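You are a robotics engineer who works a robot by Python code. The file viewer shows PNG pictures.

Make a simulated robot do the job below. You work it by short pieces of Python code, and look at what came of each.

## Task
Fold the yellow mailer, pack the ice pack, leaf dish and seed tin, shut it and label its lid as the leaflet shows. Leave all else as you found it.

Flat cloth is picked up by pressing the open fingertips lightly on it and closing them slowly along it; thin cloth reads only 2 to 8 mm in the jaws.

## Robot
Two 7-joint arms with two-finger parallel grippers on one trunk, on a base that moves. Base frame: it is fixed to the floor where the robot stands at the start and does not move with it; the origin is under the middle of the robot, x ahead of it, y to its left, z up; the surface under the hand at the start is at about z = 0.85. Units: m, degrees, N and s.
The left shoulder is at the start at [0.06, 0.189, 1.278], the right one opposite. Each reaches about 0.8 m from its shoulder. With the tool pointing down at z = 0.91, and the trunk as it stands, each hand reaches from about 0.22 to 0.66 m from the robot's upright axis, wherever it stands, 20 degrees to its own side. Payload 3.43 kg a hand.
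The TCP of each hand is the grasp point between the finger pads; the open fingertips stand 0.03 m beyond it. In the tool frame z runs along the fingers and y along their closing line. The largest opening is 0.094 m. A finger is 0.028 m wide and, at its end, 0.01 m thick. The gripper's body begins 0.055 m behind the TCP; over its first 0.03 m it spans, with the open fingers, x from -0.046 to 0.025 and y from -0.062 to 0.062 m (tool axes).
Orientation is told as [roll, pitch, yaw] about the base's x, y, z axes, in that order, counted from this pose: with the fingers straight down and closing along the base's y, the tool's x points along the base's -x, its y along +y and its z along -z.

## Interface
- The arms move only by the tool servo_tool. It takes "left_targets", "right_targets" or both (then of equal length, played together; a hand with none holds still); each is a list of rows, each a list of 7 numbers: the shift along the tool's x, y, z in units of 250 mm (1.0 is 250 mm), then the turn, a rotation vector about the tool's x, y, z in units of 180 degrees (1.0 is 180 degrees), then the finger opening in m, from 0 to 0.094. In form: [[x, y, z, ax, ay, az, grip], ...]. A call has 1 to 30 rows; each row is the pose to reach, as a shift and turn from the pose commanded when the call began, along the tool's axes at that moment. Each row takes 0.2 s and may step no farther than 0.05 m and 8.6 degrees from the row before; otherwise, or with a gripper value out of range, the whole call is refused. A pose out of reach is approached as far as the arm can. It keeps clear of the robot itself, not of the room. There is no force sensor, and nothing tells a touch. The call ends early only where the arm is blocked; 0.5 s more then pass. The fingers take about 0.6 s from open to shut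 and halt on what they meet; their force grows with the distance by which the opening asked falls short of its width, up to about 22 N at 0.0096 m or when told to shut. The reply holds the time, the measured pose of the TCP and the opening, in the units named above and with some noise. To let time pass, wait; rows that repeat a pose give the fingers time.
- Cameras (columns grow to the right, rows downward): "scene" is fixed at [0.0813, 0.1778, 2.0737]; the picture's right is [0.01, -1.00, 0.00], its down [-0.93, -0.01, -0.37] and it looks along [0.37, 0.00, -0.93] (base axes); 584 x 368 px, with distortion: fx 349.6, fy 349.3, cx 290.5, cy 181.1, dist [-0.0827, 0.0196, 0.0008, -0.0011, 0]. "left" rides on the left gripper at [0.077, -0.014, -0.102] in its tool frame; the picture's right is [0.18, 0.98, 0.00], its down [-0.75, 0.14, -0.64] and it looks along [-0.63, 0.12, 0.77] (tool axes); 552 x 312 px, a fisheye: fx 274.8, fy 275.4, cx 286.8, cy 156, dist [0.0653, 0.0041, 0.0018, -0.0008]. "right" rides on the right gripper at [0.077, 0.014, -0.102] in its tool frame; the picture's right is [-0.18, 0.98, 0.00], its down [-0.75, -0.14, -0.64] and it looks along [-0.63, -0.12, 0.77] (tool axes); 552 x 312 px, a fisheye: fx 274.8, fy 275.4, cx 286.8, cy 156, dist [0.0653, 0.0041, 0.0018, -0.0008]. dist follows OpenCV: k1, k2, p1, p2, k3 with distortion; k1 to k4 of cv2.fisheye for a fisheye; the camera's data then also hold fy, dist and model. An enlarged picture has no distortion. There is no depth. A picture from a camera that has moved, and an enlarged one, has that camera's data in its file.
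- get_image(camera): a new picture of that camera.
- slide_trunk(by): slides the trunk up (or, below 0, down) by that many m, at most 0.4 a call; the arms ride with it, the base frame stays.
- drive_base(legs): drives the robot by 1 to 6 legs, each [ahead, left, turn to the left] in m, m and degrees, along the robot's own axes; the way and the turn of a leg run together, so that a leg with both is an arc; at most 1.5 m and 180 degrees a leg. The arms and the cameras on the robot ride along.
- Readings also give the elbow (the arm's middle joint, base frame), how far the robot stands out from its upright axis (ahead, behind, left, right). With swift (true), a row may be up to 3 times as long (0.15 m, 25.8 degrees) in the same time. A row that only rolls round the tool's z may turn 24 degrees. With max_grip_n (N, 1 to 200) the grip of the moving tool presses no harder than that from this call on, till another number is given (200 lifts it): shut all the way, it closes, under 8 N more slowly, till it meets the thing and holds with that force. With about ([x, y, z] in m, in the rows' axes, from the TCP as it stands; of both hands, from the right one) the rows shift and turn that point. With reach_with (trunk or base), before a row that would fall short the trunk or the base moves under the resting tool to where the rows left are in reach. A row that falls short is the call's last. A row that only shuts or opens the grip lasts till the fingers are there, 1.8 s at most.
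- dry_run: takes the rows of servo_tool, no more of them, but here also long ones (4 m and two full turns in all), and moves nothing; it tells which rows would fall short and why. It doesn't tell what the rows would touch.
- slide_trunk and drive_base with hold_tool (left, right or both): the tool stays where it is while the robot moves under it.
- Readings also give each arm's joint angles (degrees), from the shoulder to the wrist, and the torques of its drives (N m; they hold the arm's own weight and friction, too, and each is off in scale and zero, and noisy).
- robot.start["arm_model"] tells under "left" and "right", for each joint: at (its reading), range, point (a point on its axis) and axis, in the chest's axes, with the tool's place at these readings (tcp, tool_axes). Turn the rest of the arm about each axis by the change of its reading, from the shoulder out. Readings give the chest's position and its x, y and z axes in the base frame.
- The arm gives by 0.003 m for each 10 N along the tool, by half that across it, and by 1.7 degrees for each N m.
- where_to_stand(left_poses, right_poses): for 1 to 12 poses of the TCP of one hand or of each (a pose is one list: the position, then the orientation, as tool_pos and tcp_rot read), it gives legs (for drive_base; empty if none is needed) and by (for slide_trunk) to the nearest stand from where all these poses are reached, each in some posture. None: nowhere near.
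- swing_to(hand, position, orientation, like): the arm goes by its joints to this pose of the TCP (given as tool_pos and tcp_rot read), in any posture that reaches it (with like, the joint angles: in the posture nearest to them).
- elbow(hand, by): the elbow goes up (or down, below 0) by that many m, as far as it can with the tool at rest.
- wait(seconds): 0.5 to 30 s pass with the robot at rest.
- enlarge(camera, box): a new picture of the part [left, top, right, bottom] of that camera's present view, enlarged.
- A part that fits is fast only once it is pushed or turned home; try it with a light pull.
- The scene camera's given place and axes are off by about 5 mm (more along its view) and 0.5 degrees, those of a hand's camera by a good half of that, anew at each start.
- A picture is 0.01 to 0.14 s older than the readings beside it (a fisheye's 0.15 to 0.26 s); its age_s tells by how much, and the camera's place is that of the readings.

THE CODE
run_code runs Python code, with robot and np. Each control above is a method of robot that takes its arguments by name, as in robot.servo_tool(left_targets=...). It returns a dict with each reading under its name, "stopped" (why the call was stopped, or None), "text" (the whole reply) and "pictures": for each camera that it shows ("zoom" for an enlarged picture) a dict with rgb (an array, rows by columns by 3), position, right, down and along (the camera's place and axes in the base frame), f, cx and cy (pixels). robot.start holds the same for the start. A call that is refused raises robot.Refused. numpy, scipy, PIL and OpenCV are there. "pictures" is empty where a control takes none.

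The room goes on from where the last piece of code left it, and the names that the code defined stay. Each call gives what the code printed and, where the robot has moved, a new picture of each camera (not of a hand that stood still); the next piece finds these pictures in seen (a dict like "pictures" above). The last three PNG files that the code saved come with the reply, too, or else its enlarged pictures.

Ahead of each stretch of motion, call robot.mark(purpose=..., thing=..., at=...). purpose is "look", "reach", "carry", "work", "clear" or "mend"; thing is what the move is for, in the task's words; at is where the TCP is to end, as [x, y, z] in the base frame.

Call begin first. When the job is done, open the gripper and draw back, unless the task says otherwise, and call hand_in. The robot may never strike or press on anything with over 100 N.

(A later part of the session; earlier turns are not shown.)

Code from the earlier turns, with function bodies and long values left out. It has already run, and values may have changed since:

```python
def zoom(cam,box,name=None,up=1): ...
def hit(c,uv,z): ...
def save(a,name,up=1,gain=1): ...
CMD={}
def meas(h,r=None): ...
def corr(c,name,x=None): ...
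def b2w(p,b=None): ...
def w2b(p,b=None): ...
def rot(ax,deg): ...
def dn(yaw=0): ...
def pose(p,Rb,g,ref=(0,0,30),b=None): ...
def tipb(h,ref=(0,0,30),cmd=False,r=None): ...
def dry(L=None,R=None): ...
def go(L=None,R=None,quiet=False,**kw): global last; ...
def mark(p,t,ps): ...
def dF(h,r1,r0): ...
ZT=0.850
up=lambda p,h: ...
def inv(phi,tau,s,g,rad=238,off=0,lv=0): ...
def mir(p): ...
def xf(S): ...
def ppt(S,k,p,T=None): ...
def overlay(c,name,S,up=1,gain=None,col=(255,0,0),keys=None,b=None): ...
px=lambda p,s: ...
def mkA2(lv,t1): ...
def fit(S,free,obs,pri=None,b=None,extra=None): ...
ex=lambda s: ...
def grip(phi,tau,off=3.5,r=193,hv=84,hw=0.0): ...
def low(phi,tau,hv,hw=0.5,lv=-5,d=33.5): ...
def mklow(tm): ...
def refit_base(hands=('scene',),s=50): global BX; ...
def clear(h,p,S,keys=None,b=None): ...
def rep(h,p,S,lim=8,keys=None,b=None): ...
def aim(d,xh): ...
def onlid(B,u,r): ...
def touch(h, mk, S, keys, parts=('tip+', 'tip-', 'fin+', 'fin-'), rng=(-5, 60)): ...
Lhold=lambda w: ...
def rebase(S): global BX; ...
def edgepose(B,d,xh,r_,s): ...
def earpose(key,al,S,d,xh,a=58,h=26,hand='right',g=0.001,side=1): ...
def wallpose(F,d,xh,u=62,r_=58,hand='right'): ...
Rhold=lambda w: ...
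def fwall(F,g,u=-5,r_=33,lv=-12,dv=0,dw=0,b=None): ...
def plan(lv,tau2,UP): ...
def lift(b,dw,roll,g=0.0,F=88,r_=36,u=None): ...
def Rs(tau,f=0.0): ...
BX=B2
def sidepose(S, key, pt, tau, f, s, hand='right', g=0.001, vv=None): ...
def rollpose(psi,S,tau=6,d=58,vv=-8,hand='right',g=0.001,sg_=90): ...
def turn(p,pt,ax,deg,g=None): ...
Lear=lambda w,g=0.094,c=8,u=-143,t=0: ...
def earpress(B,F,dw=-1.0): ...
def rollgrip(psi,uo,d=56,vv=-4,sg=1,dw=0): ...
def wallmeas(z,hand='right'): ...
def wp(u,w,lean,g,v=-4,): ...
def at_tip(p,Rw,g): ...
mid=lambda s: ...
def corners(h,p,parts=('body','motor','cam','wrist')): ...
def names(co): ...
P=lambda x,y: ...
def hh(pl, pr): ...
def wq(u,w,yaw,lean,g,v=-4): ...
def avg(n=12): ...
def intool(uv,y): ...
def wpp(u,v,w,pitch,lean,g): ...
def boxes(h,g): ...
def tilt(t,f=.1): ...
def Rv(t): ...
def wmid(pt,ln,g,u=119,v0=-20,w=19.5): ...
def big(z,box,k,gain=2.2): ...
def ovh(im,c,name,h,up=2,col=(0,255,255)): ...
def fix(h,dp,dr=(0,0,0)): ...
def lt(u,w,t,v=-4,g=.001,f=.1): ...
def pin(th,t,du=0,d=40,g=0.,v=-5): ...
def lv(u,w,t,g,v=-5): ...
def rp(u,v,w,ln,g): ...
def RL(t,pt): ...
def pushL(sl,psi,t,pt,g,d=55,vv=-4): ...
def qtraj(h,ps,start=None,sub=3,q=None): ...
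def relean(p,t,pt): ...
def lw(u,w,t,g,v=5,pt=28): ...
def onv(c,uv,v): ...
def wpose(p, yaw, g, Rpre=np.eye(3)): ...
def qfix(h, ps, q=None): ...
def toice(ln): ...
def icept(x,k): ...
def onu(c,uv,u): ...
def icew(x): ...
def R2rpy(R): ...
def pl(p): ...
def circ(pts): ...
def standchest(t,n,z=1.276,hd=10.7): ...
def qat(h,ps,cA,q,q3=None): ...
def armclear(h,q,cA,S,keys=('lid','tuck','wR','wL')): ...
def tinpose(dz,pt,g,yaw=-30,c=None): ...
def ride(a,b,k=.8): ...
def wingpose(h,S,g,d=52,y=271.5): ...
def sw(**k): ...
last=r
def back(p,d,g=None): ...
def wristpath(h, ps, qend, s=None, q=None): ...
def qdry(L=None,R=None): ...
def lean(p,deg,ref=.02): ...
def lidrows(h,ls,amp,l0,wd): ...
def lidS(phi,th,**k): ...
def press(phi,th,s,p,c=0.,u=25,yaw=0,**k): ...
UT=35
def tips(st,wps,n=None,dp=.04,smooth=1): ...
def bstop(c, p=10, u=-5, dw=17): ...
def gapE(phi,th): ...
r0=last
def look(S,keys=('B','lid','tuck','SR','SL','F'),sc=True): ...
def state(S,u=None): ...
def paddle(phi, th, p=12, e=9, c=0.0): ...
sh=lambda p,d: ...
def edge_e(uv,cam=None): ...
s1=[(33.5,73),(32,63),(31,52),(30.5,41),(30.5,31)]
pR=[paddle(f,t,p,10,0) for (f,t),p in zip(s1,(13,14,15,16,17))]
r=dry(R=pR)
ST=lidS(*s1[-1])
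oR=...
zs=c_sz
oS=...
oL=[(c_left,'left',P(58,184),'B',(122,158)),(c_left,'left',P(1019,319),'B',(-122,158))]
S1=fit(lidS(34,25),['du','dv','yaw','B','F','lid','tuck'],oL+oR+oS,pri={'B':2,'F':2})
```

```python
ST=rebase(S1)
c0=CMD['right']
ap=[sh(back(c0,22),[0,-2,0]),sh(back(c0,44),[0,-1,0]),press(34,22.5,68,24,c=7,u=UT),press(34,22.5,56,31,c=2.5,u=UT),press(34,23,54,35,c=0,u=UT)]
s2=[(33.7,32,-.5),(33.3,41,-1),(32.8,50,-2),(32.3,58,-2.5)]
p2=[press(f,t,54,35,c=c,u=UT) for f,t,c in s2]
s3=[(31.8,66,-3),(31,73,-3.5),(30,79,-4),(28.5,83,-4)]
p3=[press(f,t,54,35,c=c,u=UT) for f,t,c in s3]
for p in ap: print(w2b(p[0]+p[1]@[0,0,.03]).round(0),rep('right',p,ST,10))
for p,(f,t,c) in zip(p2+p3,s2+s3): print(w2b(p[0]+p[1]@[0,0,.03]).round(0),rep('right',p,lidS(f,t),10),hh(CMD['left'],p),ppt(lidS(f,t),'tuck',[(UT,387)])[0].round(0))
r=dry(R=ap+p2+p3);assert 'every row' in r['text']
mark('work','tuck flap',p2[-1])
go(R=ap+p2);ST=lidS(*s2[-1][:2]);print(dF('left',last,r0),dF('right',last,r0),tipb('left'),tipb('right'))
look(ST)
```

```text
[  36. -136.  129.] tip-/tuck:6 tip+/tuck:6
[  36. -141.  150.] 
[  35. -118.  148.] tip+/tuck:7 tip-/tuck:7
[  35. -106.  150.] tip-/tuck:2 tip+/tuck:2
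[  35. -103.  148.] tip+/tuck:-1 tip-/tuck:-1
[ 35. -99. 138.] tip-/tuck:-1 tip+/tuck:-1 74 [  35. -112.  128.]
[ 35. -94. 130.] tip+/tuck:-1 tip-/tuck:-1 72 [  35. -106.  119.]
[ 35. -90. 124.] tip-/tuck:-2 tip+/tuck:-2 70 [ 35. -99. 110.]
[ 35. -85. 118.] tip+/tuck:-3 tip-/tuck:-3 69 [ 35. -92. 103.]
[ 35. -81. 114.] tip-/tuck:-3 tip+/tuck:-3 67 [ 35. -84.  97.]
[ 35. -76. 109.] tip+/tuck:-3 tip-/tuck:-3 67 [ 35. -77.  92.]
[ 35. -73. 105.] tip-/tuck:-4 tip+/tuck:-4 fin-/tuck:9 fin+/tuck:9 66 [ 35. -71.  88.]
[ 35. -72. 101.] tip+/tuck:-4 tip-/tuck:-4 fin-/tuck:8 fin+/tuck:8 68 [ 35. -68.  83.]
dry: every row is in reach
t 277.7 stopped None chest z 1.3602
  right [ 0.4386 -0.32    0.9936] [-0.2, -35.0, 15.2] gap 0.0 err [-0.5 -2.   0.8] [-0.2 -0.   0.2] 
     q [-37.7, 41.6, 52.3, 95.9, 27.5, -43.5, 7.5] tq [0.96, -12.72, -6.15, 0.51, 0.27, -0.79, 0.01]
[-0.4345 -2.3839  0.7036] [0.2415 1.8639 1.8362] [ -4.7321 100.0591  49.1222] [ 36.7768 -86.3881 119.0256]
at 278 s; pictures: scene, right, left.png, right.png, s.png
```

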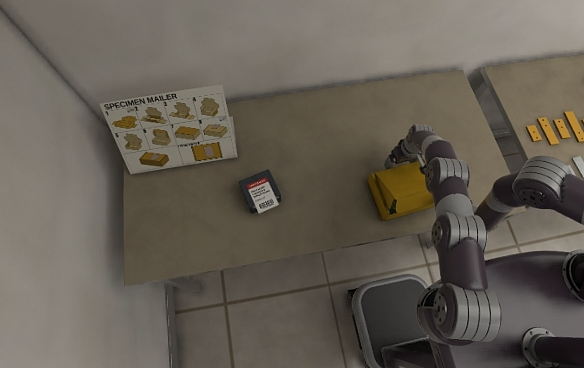

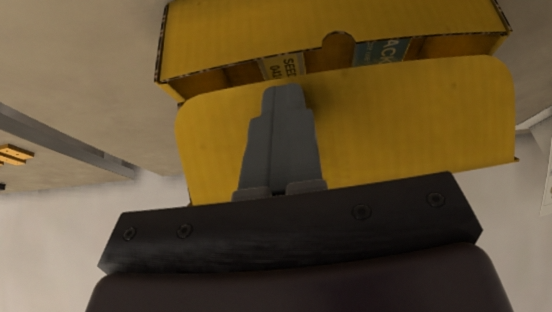

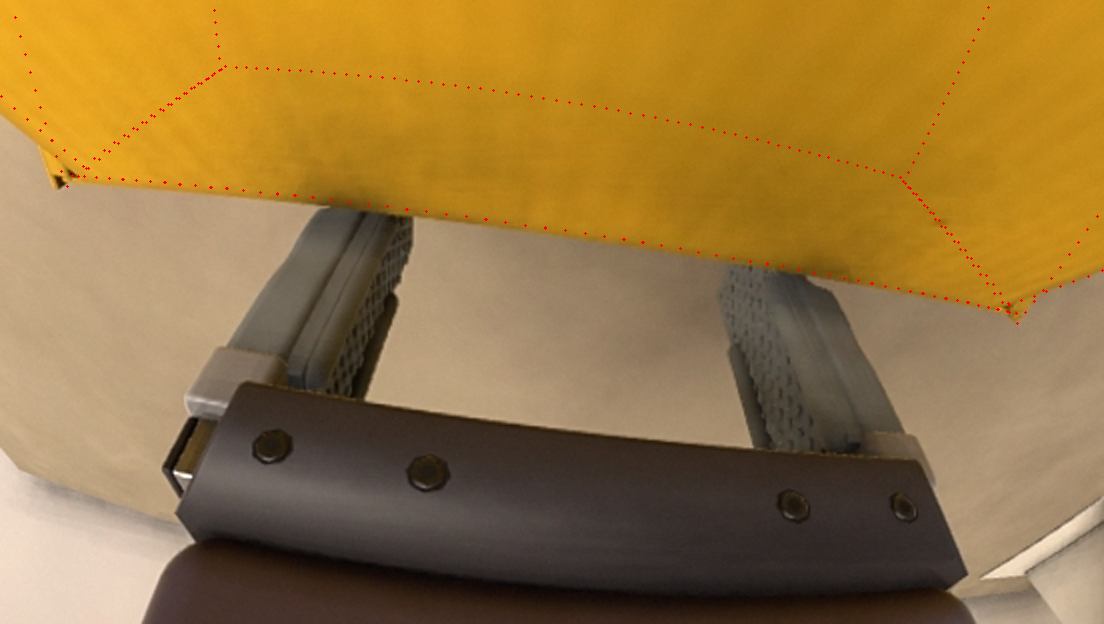

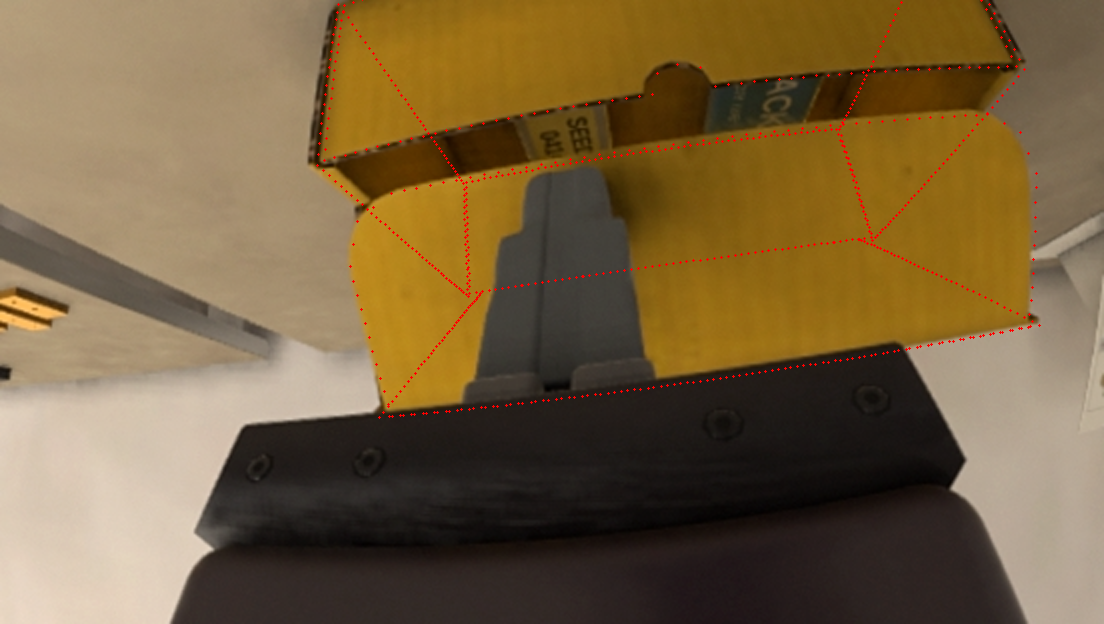

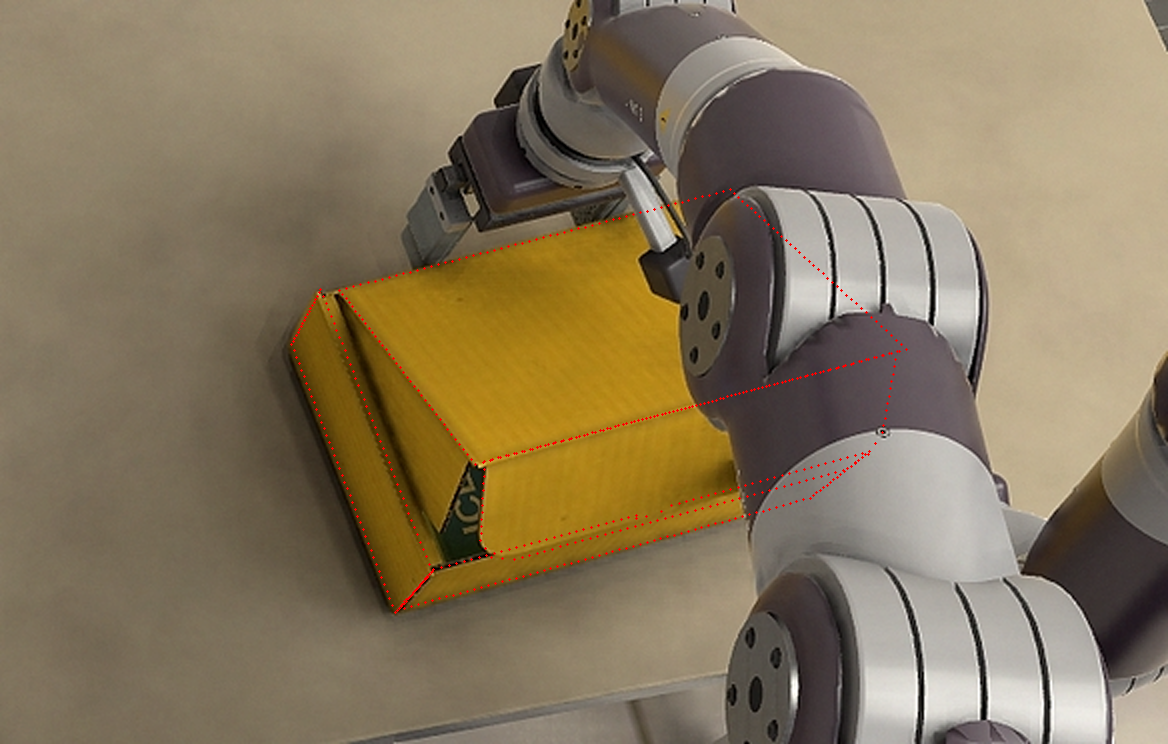

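```python
s4=s3+[(26,84.5,-4),(23,85,-3.5),(20.3,85,-3.5)]
p4=[press(f,t,54,35,c=c,u=UT) for f,t,c in s4]
for p,(f,t,c) in zip(p4,s4): print(w2b(p[0]+p[1]@[0,0,.03]).round(0),rep('right',sh(p,[0,-3,0]),lidS(f,t),10,keys=['F']),ppt(lidS(f,t),'tuck',[(UT,387)])[0].round(0))
r=dry(R=p4);assert 'every row' in r['text']
mark('work','tuck flap',p4[-1])
go(R=p4);ST=lidS(*s4[-1][:2]);print(dF('left',last,r0),dF('right',last,r0),tipb('left'),tipb('right'))
look(ST)
```

```text
[ 35. -81. 114.]  [ 35. -84.  97.]
[ 35. -76. 109.]  [ 35. -77.  92.]
[ 35. -73. 105.]  [ 35. -71.  88.]
[ 35. -72. 101.]  [ 35. -68.  83.]
[ 35. -74.  94.]  [ 35. -70.  77.]
[ 35. -78.  87.] tip+/F:7 tip-/F:7 [ 35. -73.  70.]
[ 35. -80.  80.] tip+/F:3 tip-/F:3 [ 35. -75.  63.]
dry: every row is in reach
t 279.5 stopped None chest z 1.3595
  right [ 0.445  -0.3179  0.9539] [-0.4, -35.2, 15.5] gap 0.0 err [ 1.1 -1.1 -0.4] [-0.3 -0.3  0.3] 
     q [-37.2, 50.2, 52.2, 88.2, 27.0, -44.5, 7.6] tq [1.11, -14.01, -5.77, 0.58, 0.02, -0.9, 0.04]
[-0.7195 -3.0266  0.2285] [-0.6847  0.1059  4.9383] [-4.4261 99.7185 48.7242] [ 36.4093 -79.5769  79.3863]
at 280 s; pictures: scene, right, left.png, right.png, s.png
```

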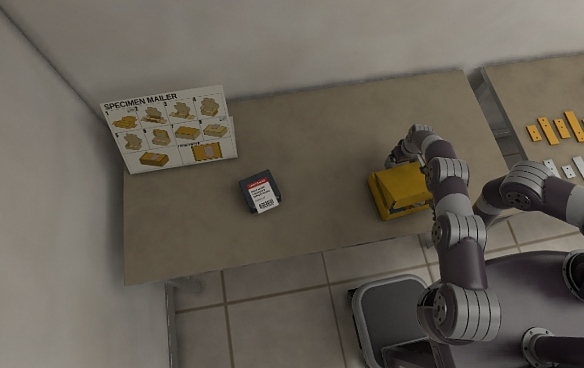

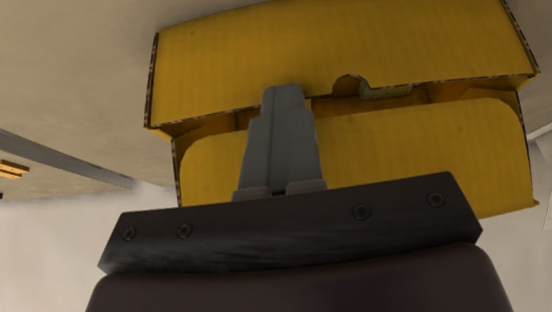

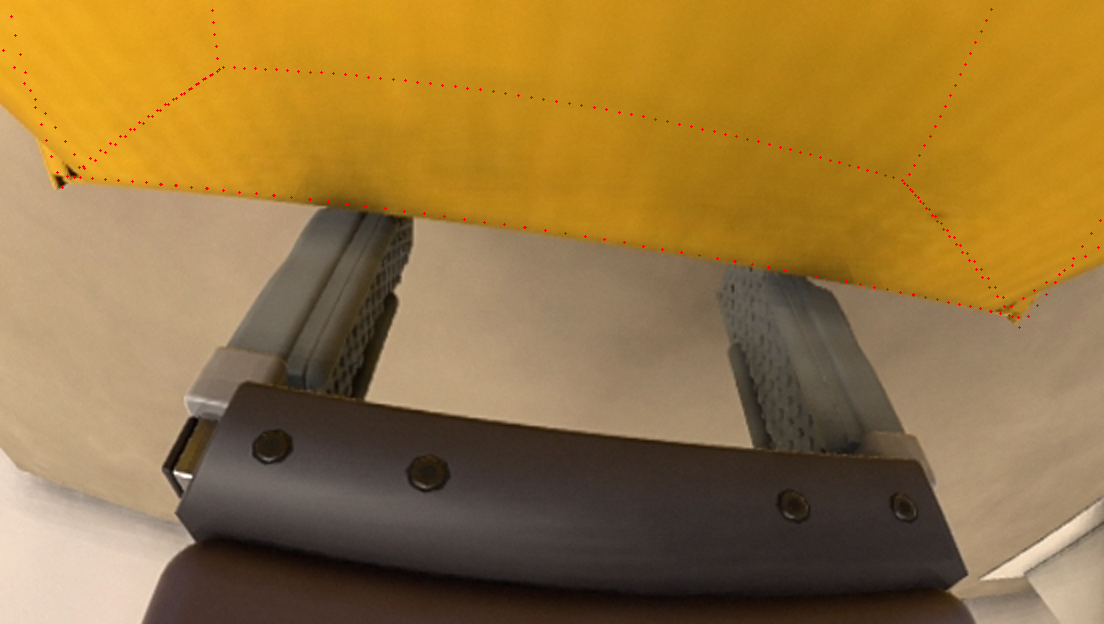

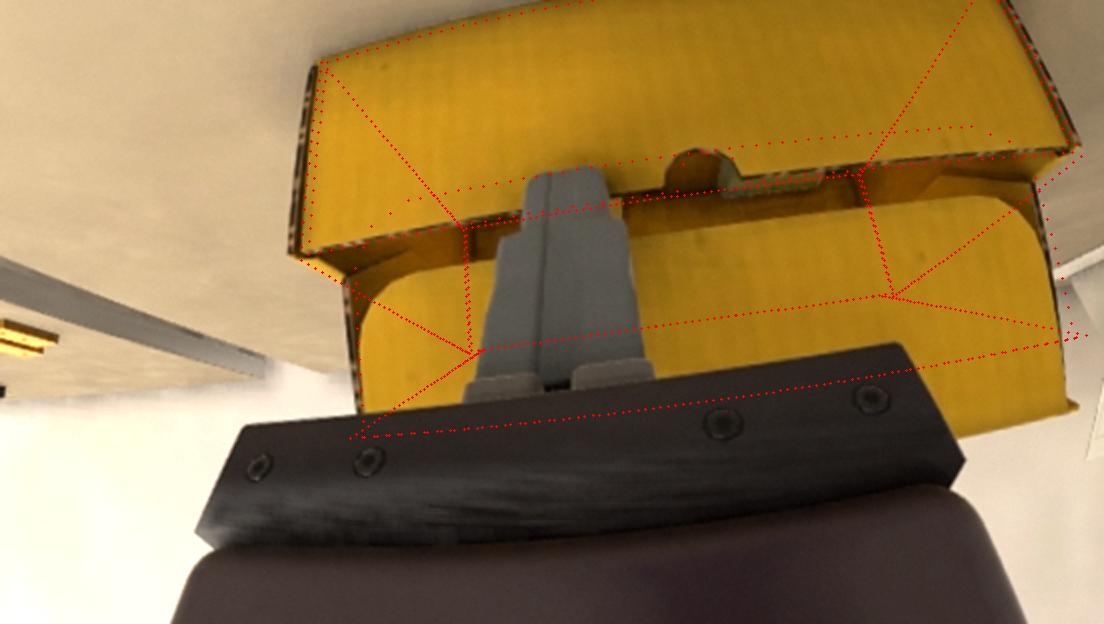

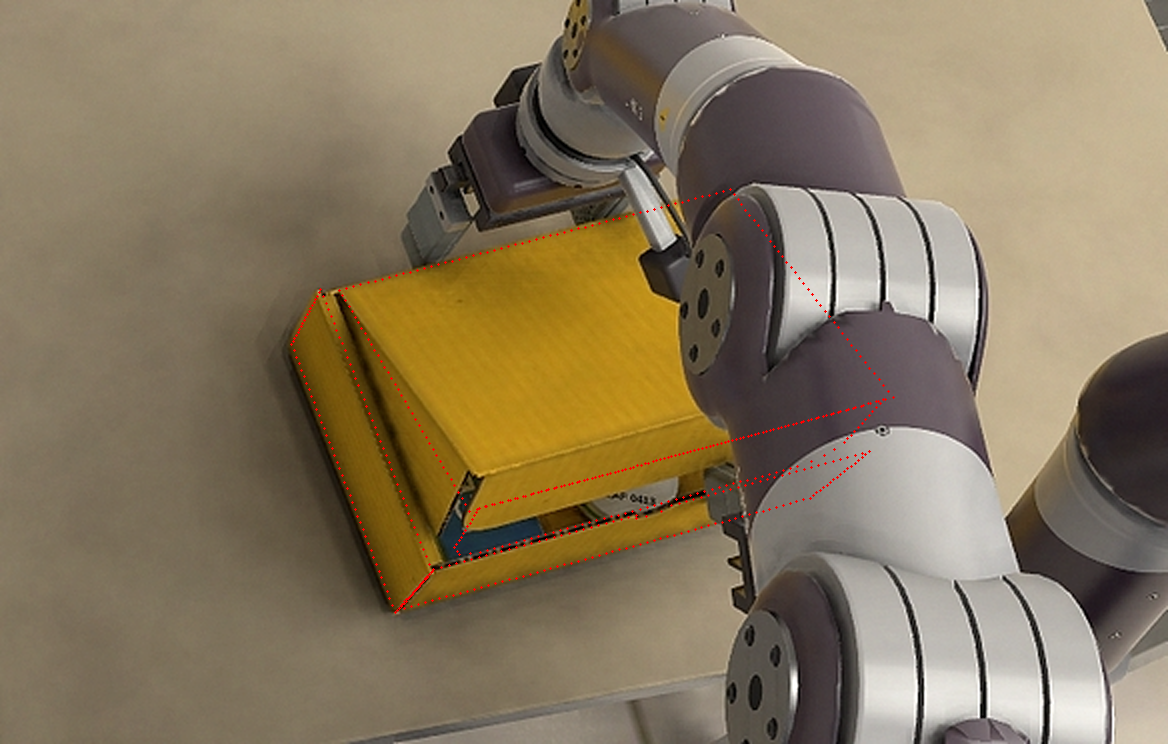

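```python
oR=[(c_right,'right',P(299,253),'F',(122,-157)),(c_right,'right',P(1068,148),'F',(-122,-157)),(c_right,'right',P(321,64),'F',(122,-81)),(c_right,'right',P(1066,409),'lid',(-109,316.4)),(c_right,'right',P(405,272),'tuck',(90,387)),(c_right,'right',P(985,196),'tuck',(-90,387))]
zs=c_sz;oS=[(zs,'scene',P(396,613),'base',(-125,-82,0)),(zs,'scene',P(290,343),'base',(-125,82,0)),(zs,'scene',P(319,291),'SL',(-202,82)),(zs,'scene',P(431,571),'SL',(-202,-82)),(zs,'scene',P(482,476),'lid',(-109,316.4)),(zs,'scene',P(482,531),'tuck',(-90,387))]
oL=[(c_left,'left',P(58,184),'B',(122,158)),(c_left,'left',P(1019,317),'B',(-122,158))]
S1=fit(lidS(29,82),['du','dv','yaw','B','F','lid','tuck'],oL+oR+oS,pri={'B':2,'F':2});state(S1)
print(edge_e(P(490,261)),edge_e(P(635,238)),rep('right',(*meas('right'),0),S1,10))
p,R=meas('left');Hh=b2w(ppt(S1,'lid',[(-50,158),(40,158)]));print(((Hh-p)@R*1000).round(1),tipb('left',cmd=True))
z=zoom('scene',[380,150,420,185],'a.png',2)
z=zoom('right',[200,70,360,200],'b.png',2)
print(boxes('left',.088))
```

```text
{'du': 0.9, 'dv': -0.1, 'yaw': -0.0, 'B': 90.7, 'F': 89.1, 'lid': 60.8, 'tuck': 109.5} res [2.4 1.1 1.4 1.7 1.6 0.2 2.4 0.8 1.1 1.1 2.  1.  1.1 3.5]
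hinge [35.9 80.  78. ] crease [ 35.8 -59.1 153.7] tip [ 35.8 -70.3  84. ] wall [ 35.8 -82.4  77. ] phi 28.6 theta 80.9 s 76.6
(array([-14.5, -31.5,  36.6]), np.float64(-6.6), array([ 67.8, -63.7,  82.5])) (array([-14.5,  13.4,  36.7]), np.float64(-6.7), array([ 22.9, -64. ,  82.2])) tip-/tuck:-2 tip+/tuck:-1 tip+/F:-1 tip-/F:-1
[[ 19.1  44.5   0. ]
 [ 17.9 -45.5  -0.1]] [-4.9308 98.1411 49.3028]
{'tip+': [(-14, 14), [44.0, 54.0], (9, 30)], 'fin+': [(-14, 14), [41.5, 60.0], (-28, 9)], 'car+': [(-15, 15), [43.0, 66.0], (-55, -28)], 'tip-': [(-14, 14), [-54.0, -44.0], (9, 30)], 'fin-': [(-14, 14), [-60.0, -41.5], (-28, 9)], 'car-': [(-15, 15), [-66.0, -43.0], (-55, -28)], 'body': [(-25, 25), (-55, 55), (-115, -65)], 'motor': [(-45, -25), (-25, 25), (-100, -61)], 'wrist': [(-38, 38), (-38, 38), (-240, -115)], 'cam': [(45, 108), (-36, 8), (-135, -88)], 'bar': [(-20, 20), (-60, 60), (-65, -55)]}
at 280 s; pictures: a.png, b.png
```

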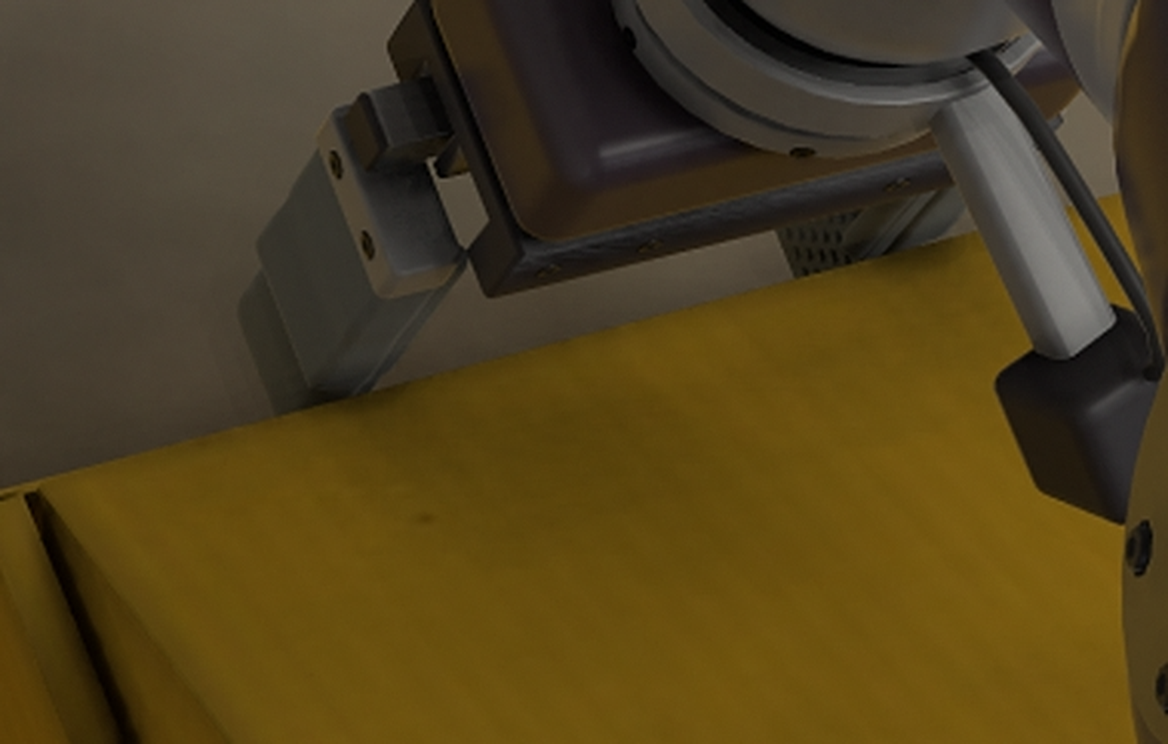

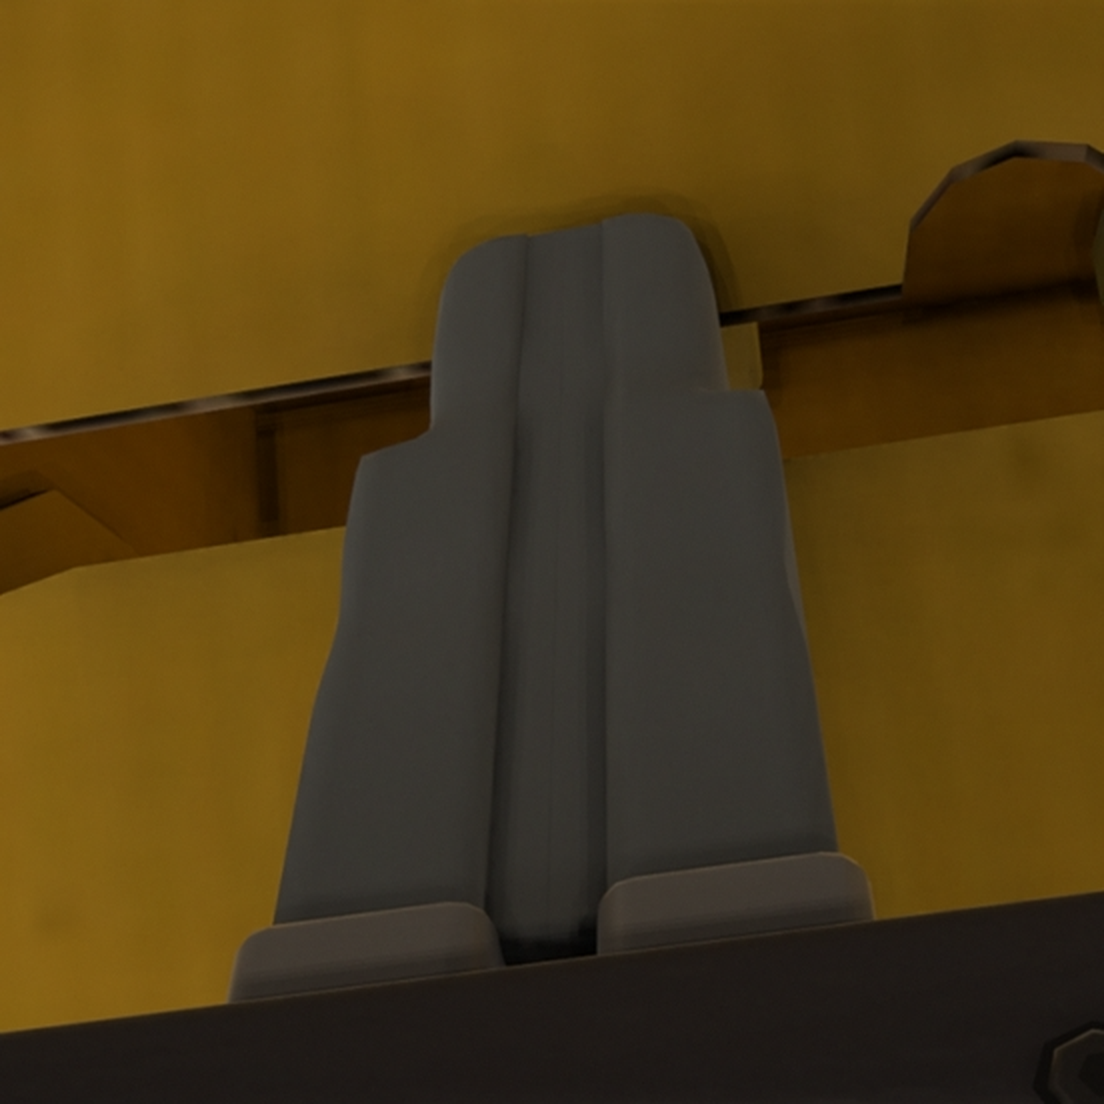

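```python
ST=rebase(S1)
def lidpress(phi,d,c,p=2.5,u=-5,g=.088):
    # the fingers' near corner on the lid, d mm from the hinge
    H=ppt(ST,'B',[(u,158)])[0];a=np.radians(phi);l=np.array([0,-np.cos(a),np.sin(a)]);n=np.array([0,np.sin(a),np.cos(a)])
    Rb=rot('u',p)@dn(0);x,z=Rb[:,0],Rb[:,2];K=H+d*l+(5+c)*n
    return pose(K-10*x+4*z,Rb,g)
Rb=rot('u',2.5)@dn(0);v0=tipb('left',cmd=True)[1]
pL=[pose([-5,v0-.7,62],Rb,.088),pose([-5,v0-1.8,73],Rb,.088),pose([-5,v0-3.5,77],Rb,.088),lidpress(28.6,3,-1),lidpress(28.6,16,-1),lidpress(28.6,32,-1),lidpress(27,46,-2),lidpress(24,52,-2.5),lidpress(20.5,56,-2.5)]
for p in pL: print(w2b(p[0]+p[1]@[0,0,.03]).round(1),hh(p,CMD['right']))
r=dry(L=pL);assert 'every row' in r['text']
mark('work','mailer lid',pL[-1])
go(L=pL);ST=lidS(20.5,89);print(dF('left',last,r0),dF('right',last,r0),tipb('left'),tipb('right'))
look(ST)
```

```text
[-5.  97.6 62. ] 80
[-5.  96.5 73. ] 79
[-5.  94.8 77. ] 78
[-5.  89.6 79.4] 73
[-5.  78.1 85.6] 64
[-5.  64.1 93.3] 54
[-5.  50.7 98. ] 46
[-5.  43.8 97.9] 39
[-5.  38.7 96.4] 34
dry: every row is in reach
t 281.8 stopped None chest z 1.3601
  left [ 0.5673 -0.2458  0.9758] [-0.1, -2.8, 15.2] gap 0.0871 err [ 3.1 -1.6 -0.6] [-0.  -0.3  0.3] 
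     q [-20.6, 71.5, 8.9, 71.1, -2.9, 25.9, 27.6] tq [0.4, -15.1, -8.49, -2.39, -0.03, 0.23, -0.01]
[-0.4038 -2.0734 -3.3204] [-0.7037 -1.2095  6.756 ] [-2.6266 41.4513 95.8359] [ 36.9169 -77.9313  79.7363]
at 282 s; pictures: scene, left, left.png, right.png, s.png
```

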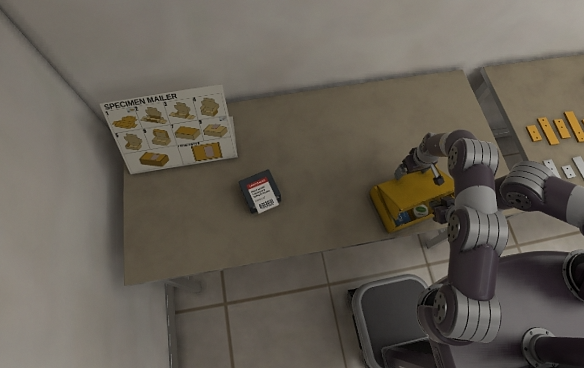

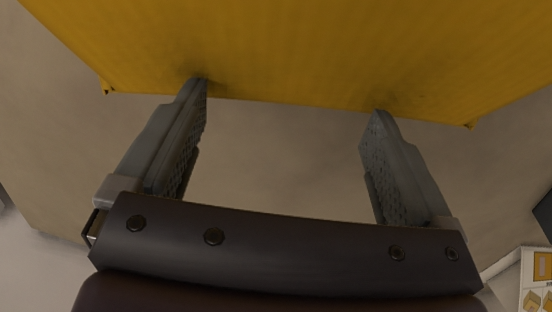

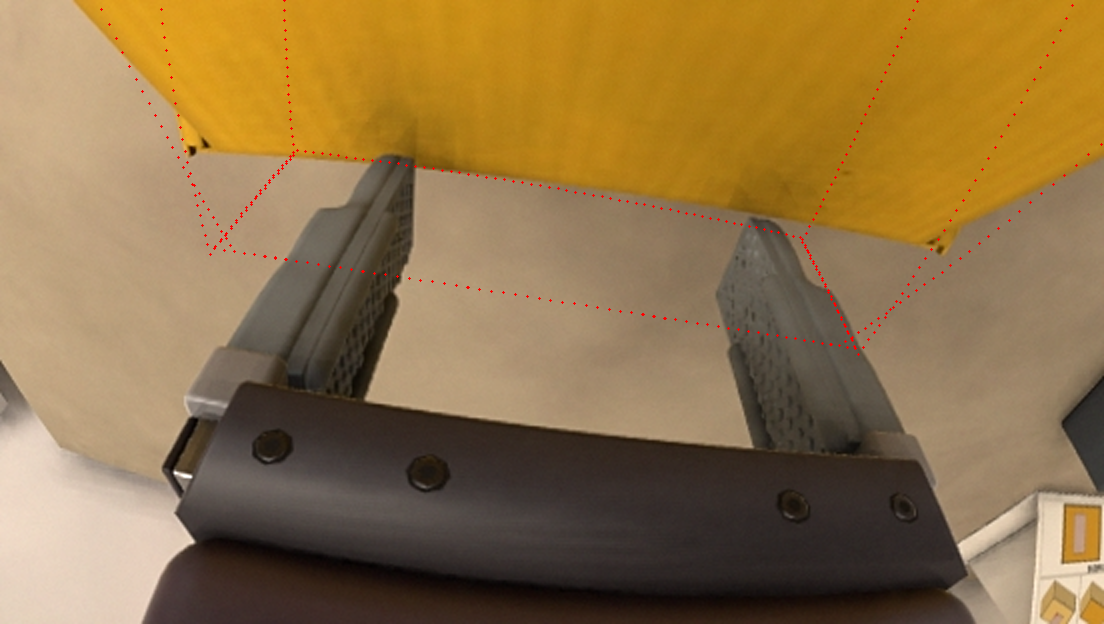

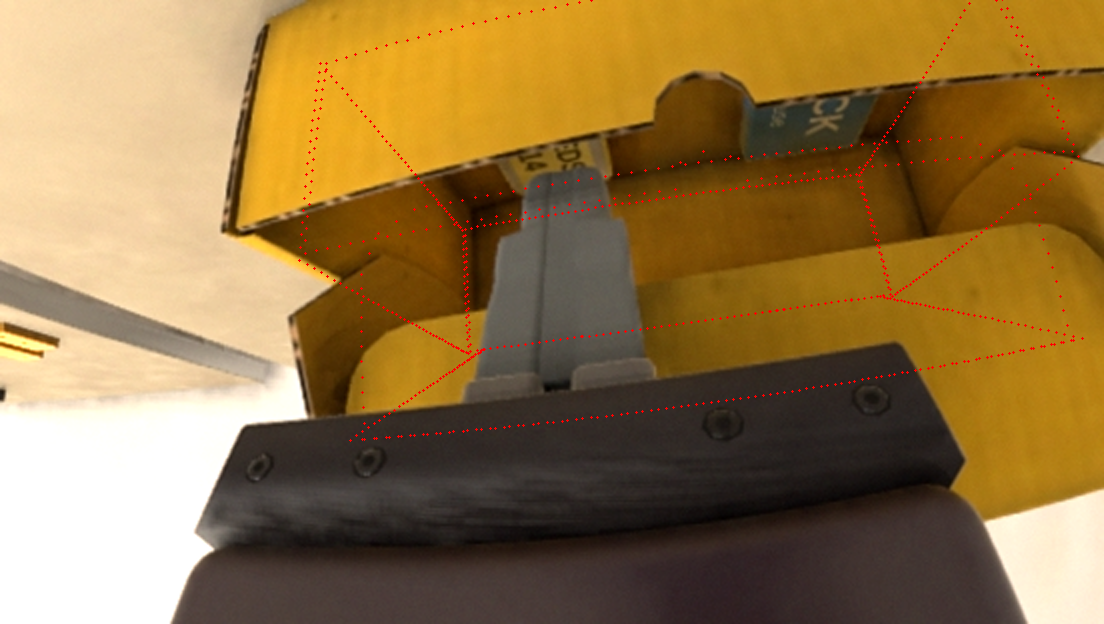

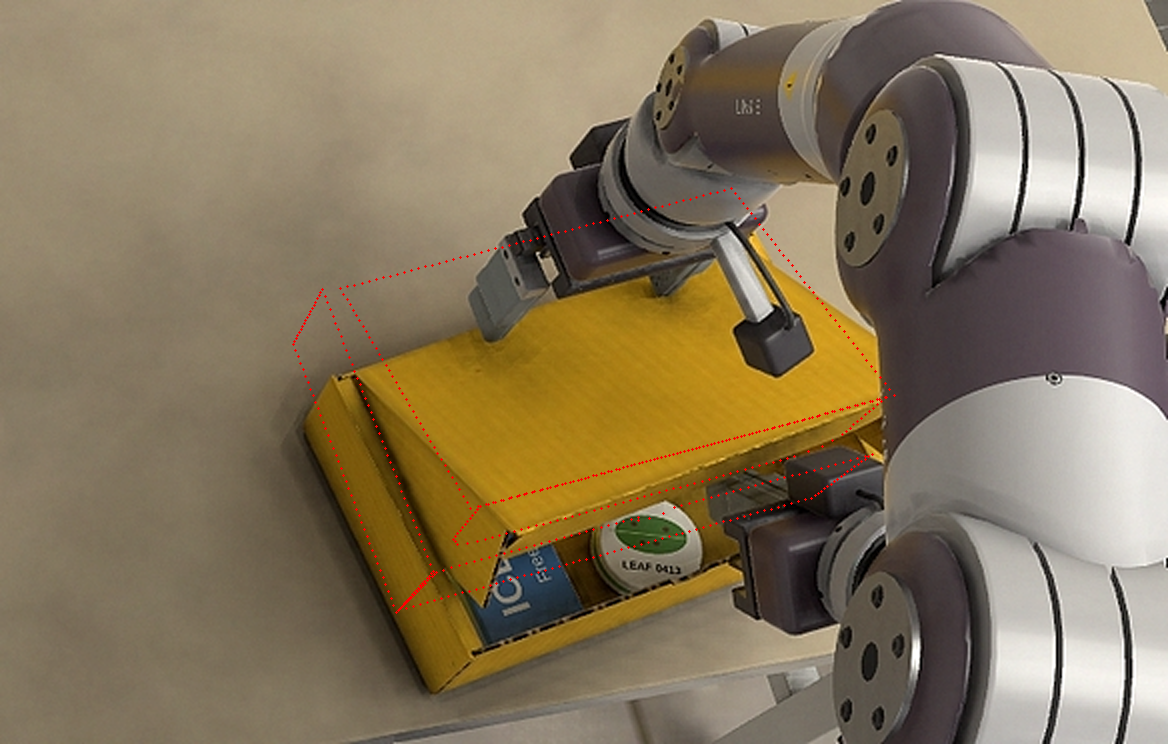

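```python
oR=[(c_right,'right',P(238,231),'F',(122,-157)),(c_right,'right',P(268,25),'F',(122,-81)),(c_right,'right',P(703,73),'F',(0,-146.5)),(c_right,'right',P(400,323),'tuck',(90,387)),(c_right,'right',P(1040,223),'tuck',(-90,387)),(c_right,'right',P(293,318),'wR',(181.5,286))]
zs=c_sz;oS=[(zs,'scene',P(432,694),'base',(-125,-82,0)),(zs,'scene',P(304,424),'base',(-125,82,0)),(zs,'scene',P(333,376),'SL',(-202,82)),(zs,'scene',P(471,656),'SL',(-202,-82)),(zs,'scene',P(520,536),'lid',(-109,316.4)),(zs,'scene',P(483,602),'wL',(-181.5,286))]
oL=[(c_left,'left',P(191,152),'B',(122,158)),(c_left,'left',P(942,250),'B',(-122,158))]
S0=lidS(35,100,dv=-35,yaw=4,wL=88,wR=88)
S1=fit(S0,['du','dv','yaw','B','F','lid','tuck','pitch','roll'],oL+oR+oS,pri={'B':2,'F':2,'pitch':2,'roll':2});state(S1)
print(edge_e(P(483,310)),edge_e(P(642,284)),rep('right',(*meas('right'),0),S1,14),'|',rep('left',(*meas('left'),0.088),S1,10))
save(overlay(c_right,'right',S1,2,keys=['lid','tuck','F','wR','wL']),'a.png');save(overlay(zs,'scene',S1,2,keys=['lid','tuck','SL','F','wL']),'b.png')
cs=corr(zs,'scene');print('table edge',[w2b(hit(cs,P(*q),ZT)).round(0) for q in[(400,738),(830,643)]]);print(ppt(S1,'base',[(-124,-81),(124,-81)]).round(0))
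```

```text
{'du': -6.3, 'dv': -40.3, 'yaw': 3.3, 'B': 93.6, 'F': 90.3, 'lid': 50.0, 'tuck': 129.6, 'pitch': -0.9, 'roll': -1.0} res [7.1 2.2 0.6 3.  1.3 1.6 1.1 2.8 0.3 2.6 3.7 0.9 1.1 4.8]
hinge [27.5 39.  78.5] crease [ 33.1 -86.9 174.4] tip [ 34.2 -84.  103.9] wall [  36.6 -117.5   80.1] phi 37.3 theta 92.4 s 95.1
(array([-14.5, -30.2,  14.2]), np.float64(15.8), array([ 67. , -74.9, 101.2])) (array([-14.5,  14.4,  15.3]), np.float64(14.7), array([ 22.4, -74.4, 100. ])) fin+/tuck:-5 fin-/tuck:-5 tip-/tuck:1 tip+/tuck:1 motor/lid:7 motor/tuck:7 car+/tuck:11 car-/tuck:12 | tip-/lid:4 tip+/lid:9
table edge [array([-147., -147.,    0.]), array([  97., -160.,    0.])]
[[-121. -128.    1.]
 [ 127. -114.    6.]]
at 282 s; pictures: a.png, b.png
```

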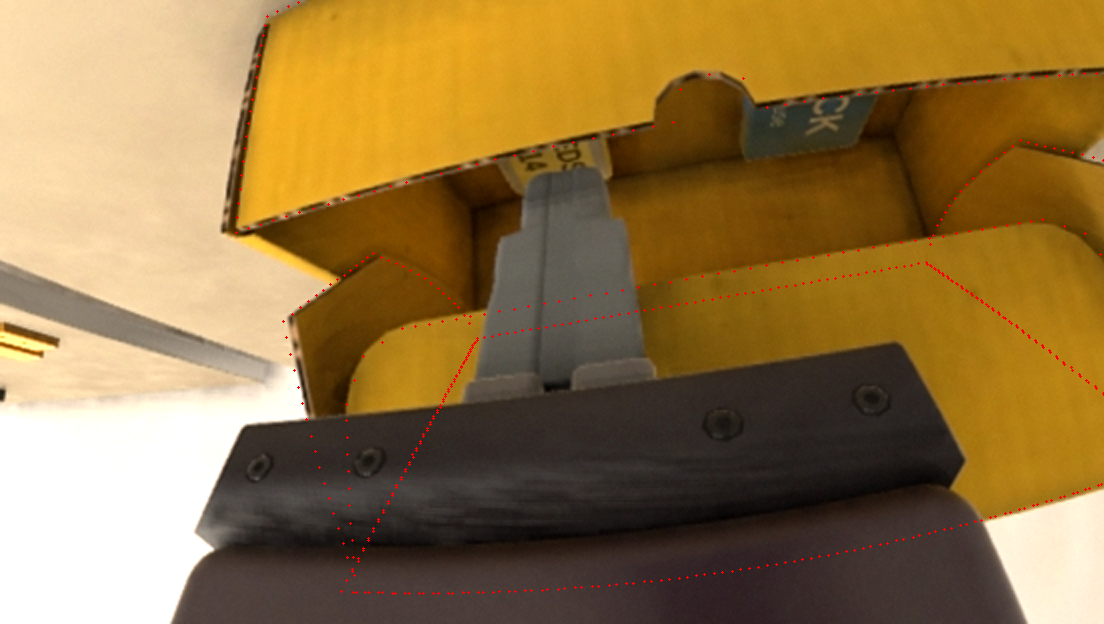

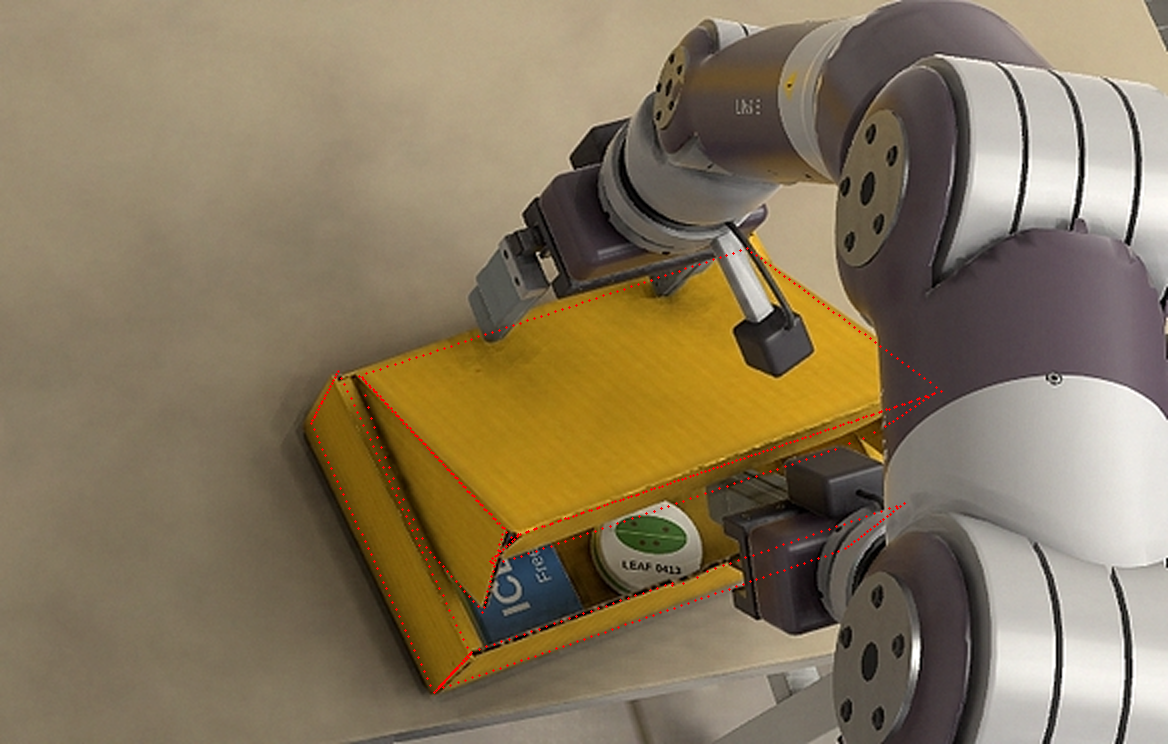

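```python
S1=fit(lidS(37,93,dv=-40,du=-6,yaw=3,wL=88,wR=88),['du','dv','yaw','B','F','lid','tuck'],oL+oR[1:]+oS,pri={'B':1,'F':1});ST=rebase(S1);state(ST);print(BX,tipb('left'),tipb('left',cmd=True),tipb('right'),tipb('right',cmd=True))
a=np.radians(37);l=np.array([0,-np.cos(a),np.sin(a)]);n=np.array([0,np.sin(a),np.cos(a)])
c0=CMD['left'];pL=[sh(c0,4*l+3.5*n),sh(c0,16*l+5*n),sh(c0,32*l+5*n),sh(c0,44*l+4*n)]
c1=CMD['right'];pR=[sh(c1,[0,-d,0]) for d in(3,7,10,12)]
for p,q in zip(pL,pR): print(w2b(p[0]+p[1]@[0,0,.03]).round(1),hh(p,q),rep('left',p,ST,12),'|',rep('right',q,ST,14,keys=['F','lid']))
r=dry(pL,pR);assert 'every row' in r['text']
mark('mend','mailer lid',pL[-1])
go(pL,pR);print(dF('left',last,r0),dF('right',last,r0),tipb('left'),tipb('right'))
ST=lidS(37,84);look(ST)
```

```text
{'du': -7.8, 'dv': -39.4, 'yaw': 3.6, 'B': 92.9, 'F': 90.2, 'lid': 49.8, 'tuck': 129.2} res [8.5 1.4 5.9 1.7 0.1 0.6 2.9 1.  1.7 4.3 0.5 3.6 3.9]
hinge [35.  77.1 77.9] crease [ 35.  -49.1 173.7] tip [ 35.  -46.6 103.2] wall [ 35.  -80.7  77. ] phi 37.2 theta 92.0 s 94.2
{'c': array([ 0.4907, -0.2661]), 'a': 18.510250475616434} [ 5.1662 80.5724 95.8359] [ 2.6241 77.9769 96.3882] [ 37.1015 -41.0666  79.7363] [ 34.2302 -43.2461  79.718 ]
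[  2.6  76.9 101.6] 39 tip-/lid:7 tip+/lid:11 | motor/lid:12
[  2.6  68.2 110. ] 40 tip-/lid:8 | tip-/F:11 tip+/F:12 fin-/F:12 fin+/F:13
[  2.6  55.4 119.6] 37 tip-/lid:8 tip+/lid:12 | tip-/F:9 tip+/F:9 fin-/F:11 fin+/F:12
[  2.6  45.2 126.1] 36 tip-/lid:7 tip+/lid:11 | tip-/F:7 tip+/F:7 fin-/F:11 fin+/F:11
dry: every row is in reach
t 283.5 stopped None chest z 1.3611
  left [ 0.5338 -0.2531  1.0072] [0.1, -2.4, 14.9] gap 0.0871 err [0.6 1.5 1.2] [0.1 0.1 0. ] 
     q [-22.4, 62.0, 12.3, 81.6, -3.0, 21.9, 29.4] tq [1.64, -14.33, -8.21, -2.85, -0.03, 0.11, -0.07]
  right [ 0.4342 -0.3232  0.9528] [-0.5, -35.3, 15.4] gap 0.0 err [ 1.7 -2.6 -1.5] [-0.3 -0.4  0.2] 
     q [-38.6, 49.8, 53.4, 89.2, 27.3, -46.0, 9.0] tq [0.46, -12.35, -5.3, 0.99, 0.05, -0.58, 0.02]
[-1.5877 -0.475  -5.7891] [-0.6807  0.142   2.0384] [  1.3431  46.2849 127.2264] [ 37.3713 -54.3792  78.3168]
at 284 s; pictures: scene, right, left, left.png, right.png, s.png
```

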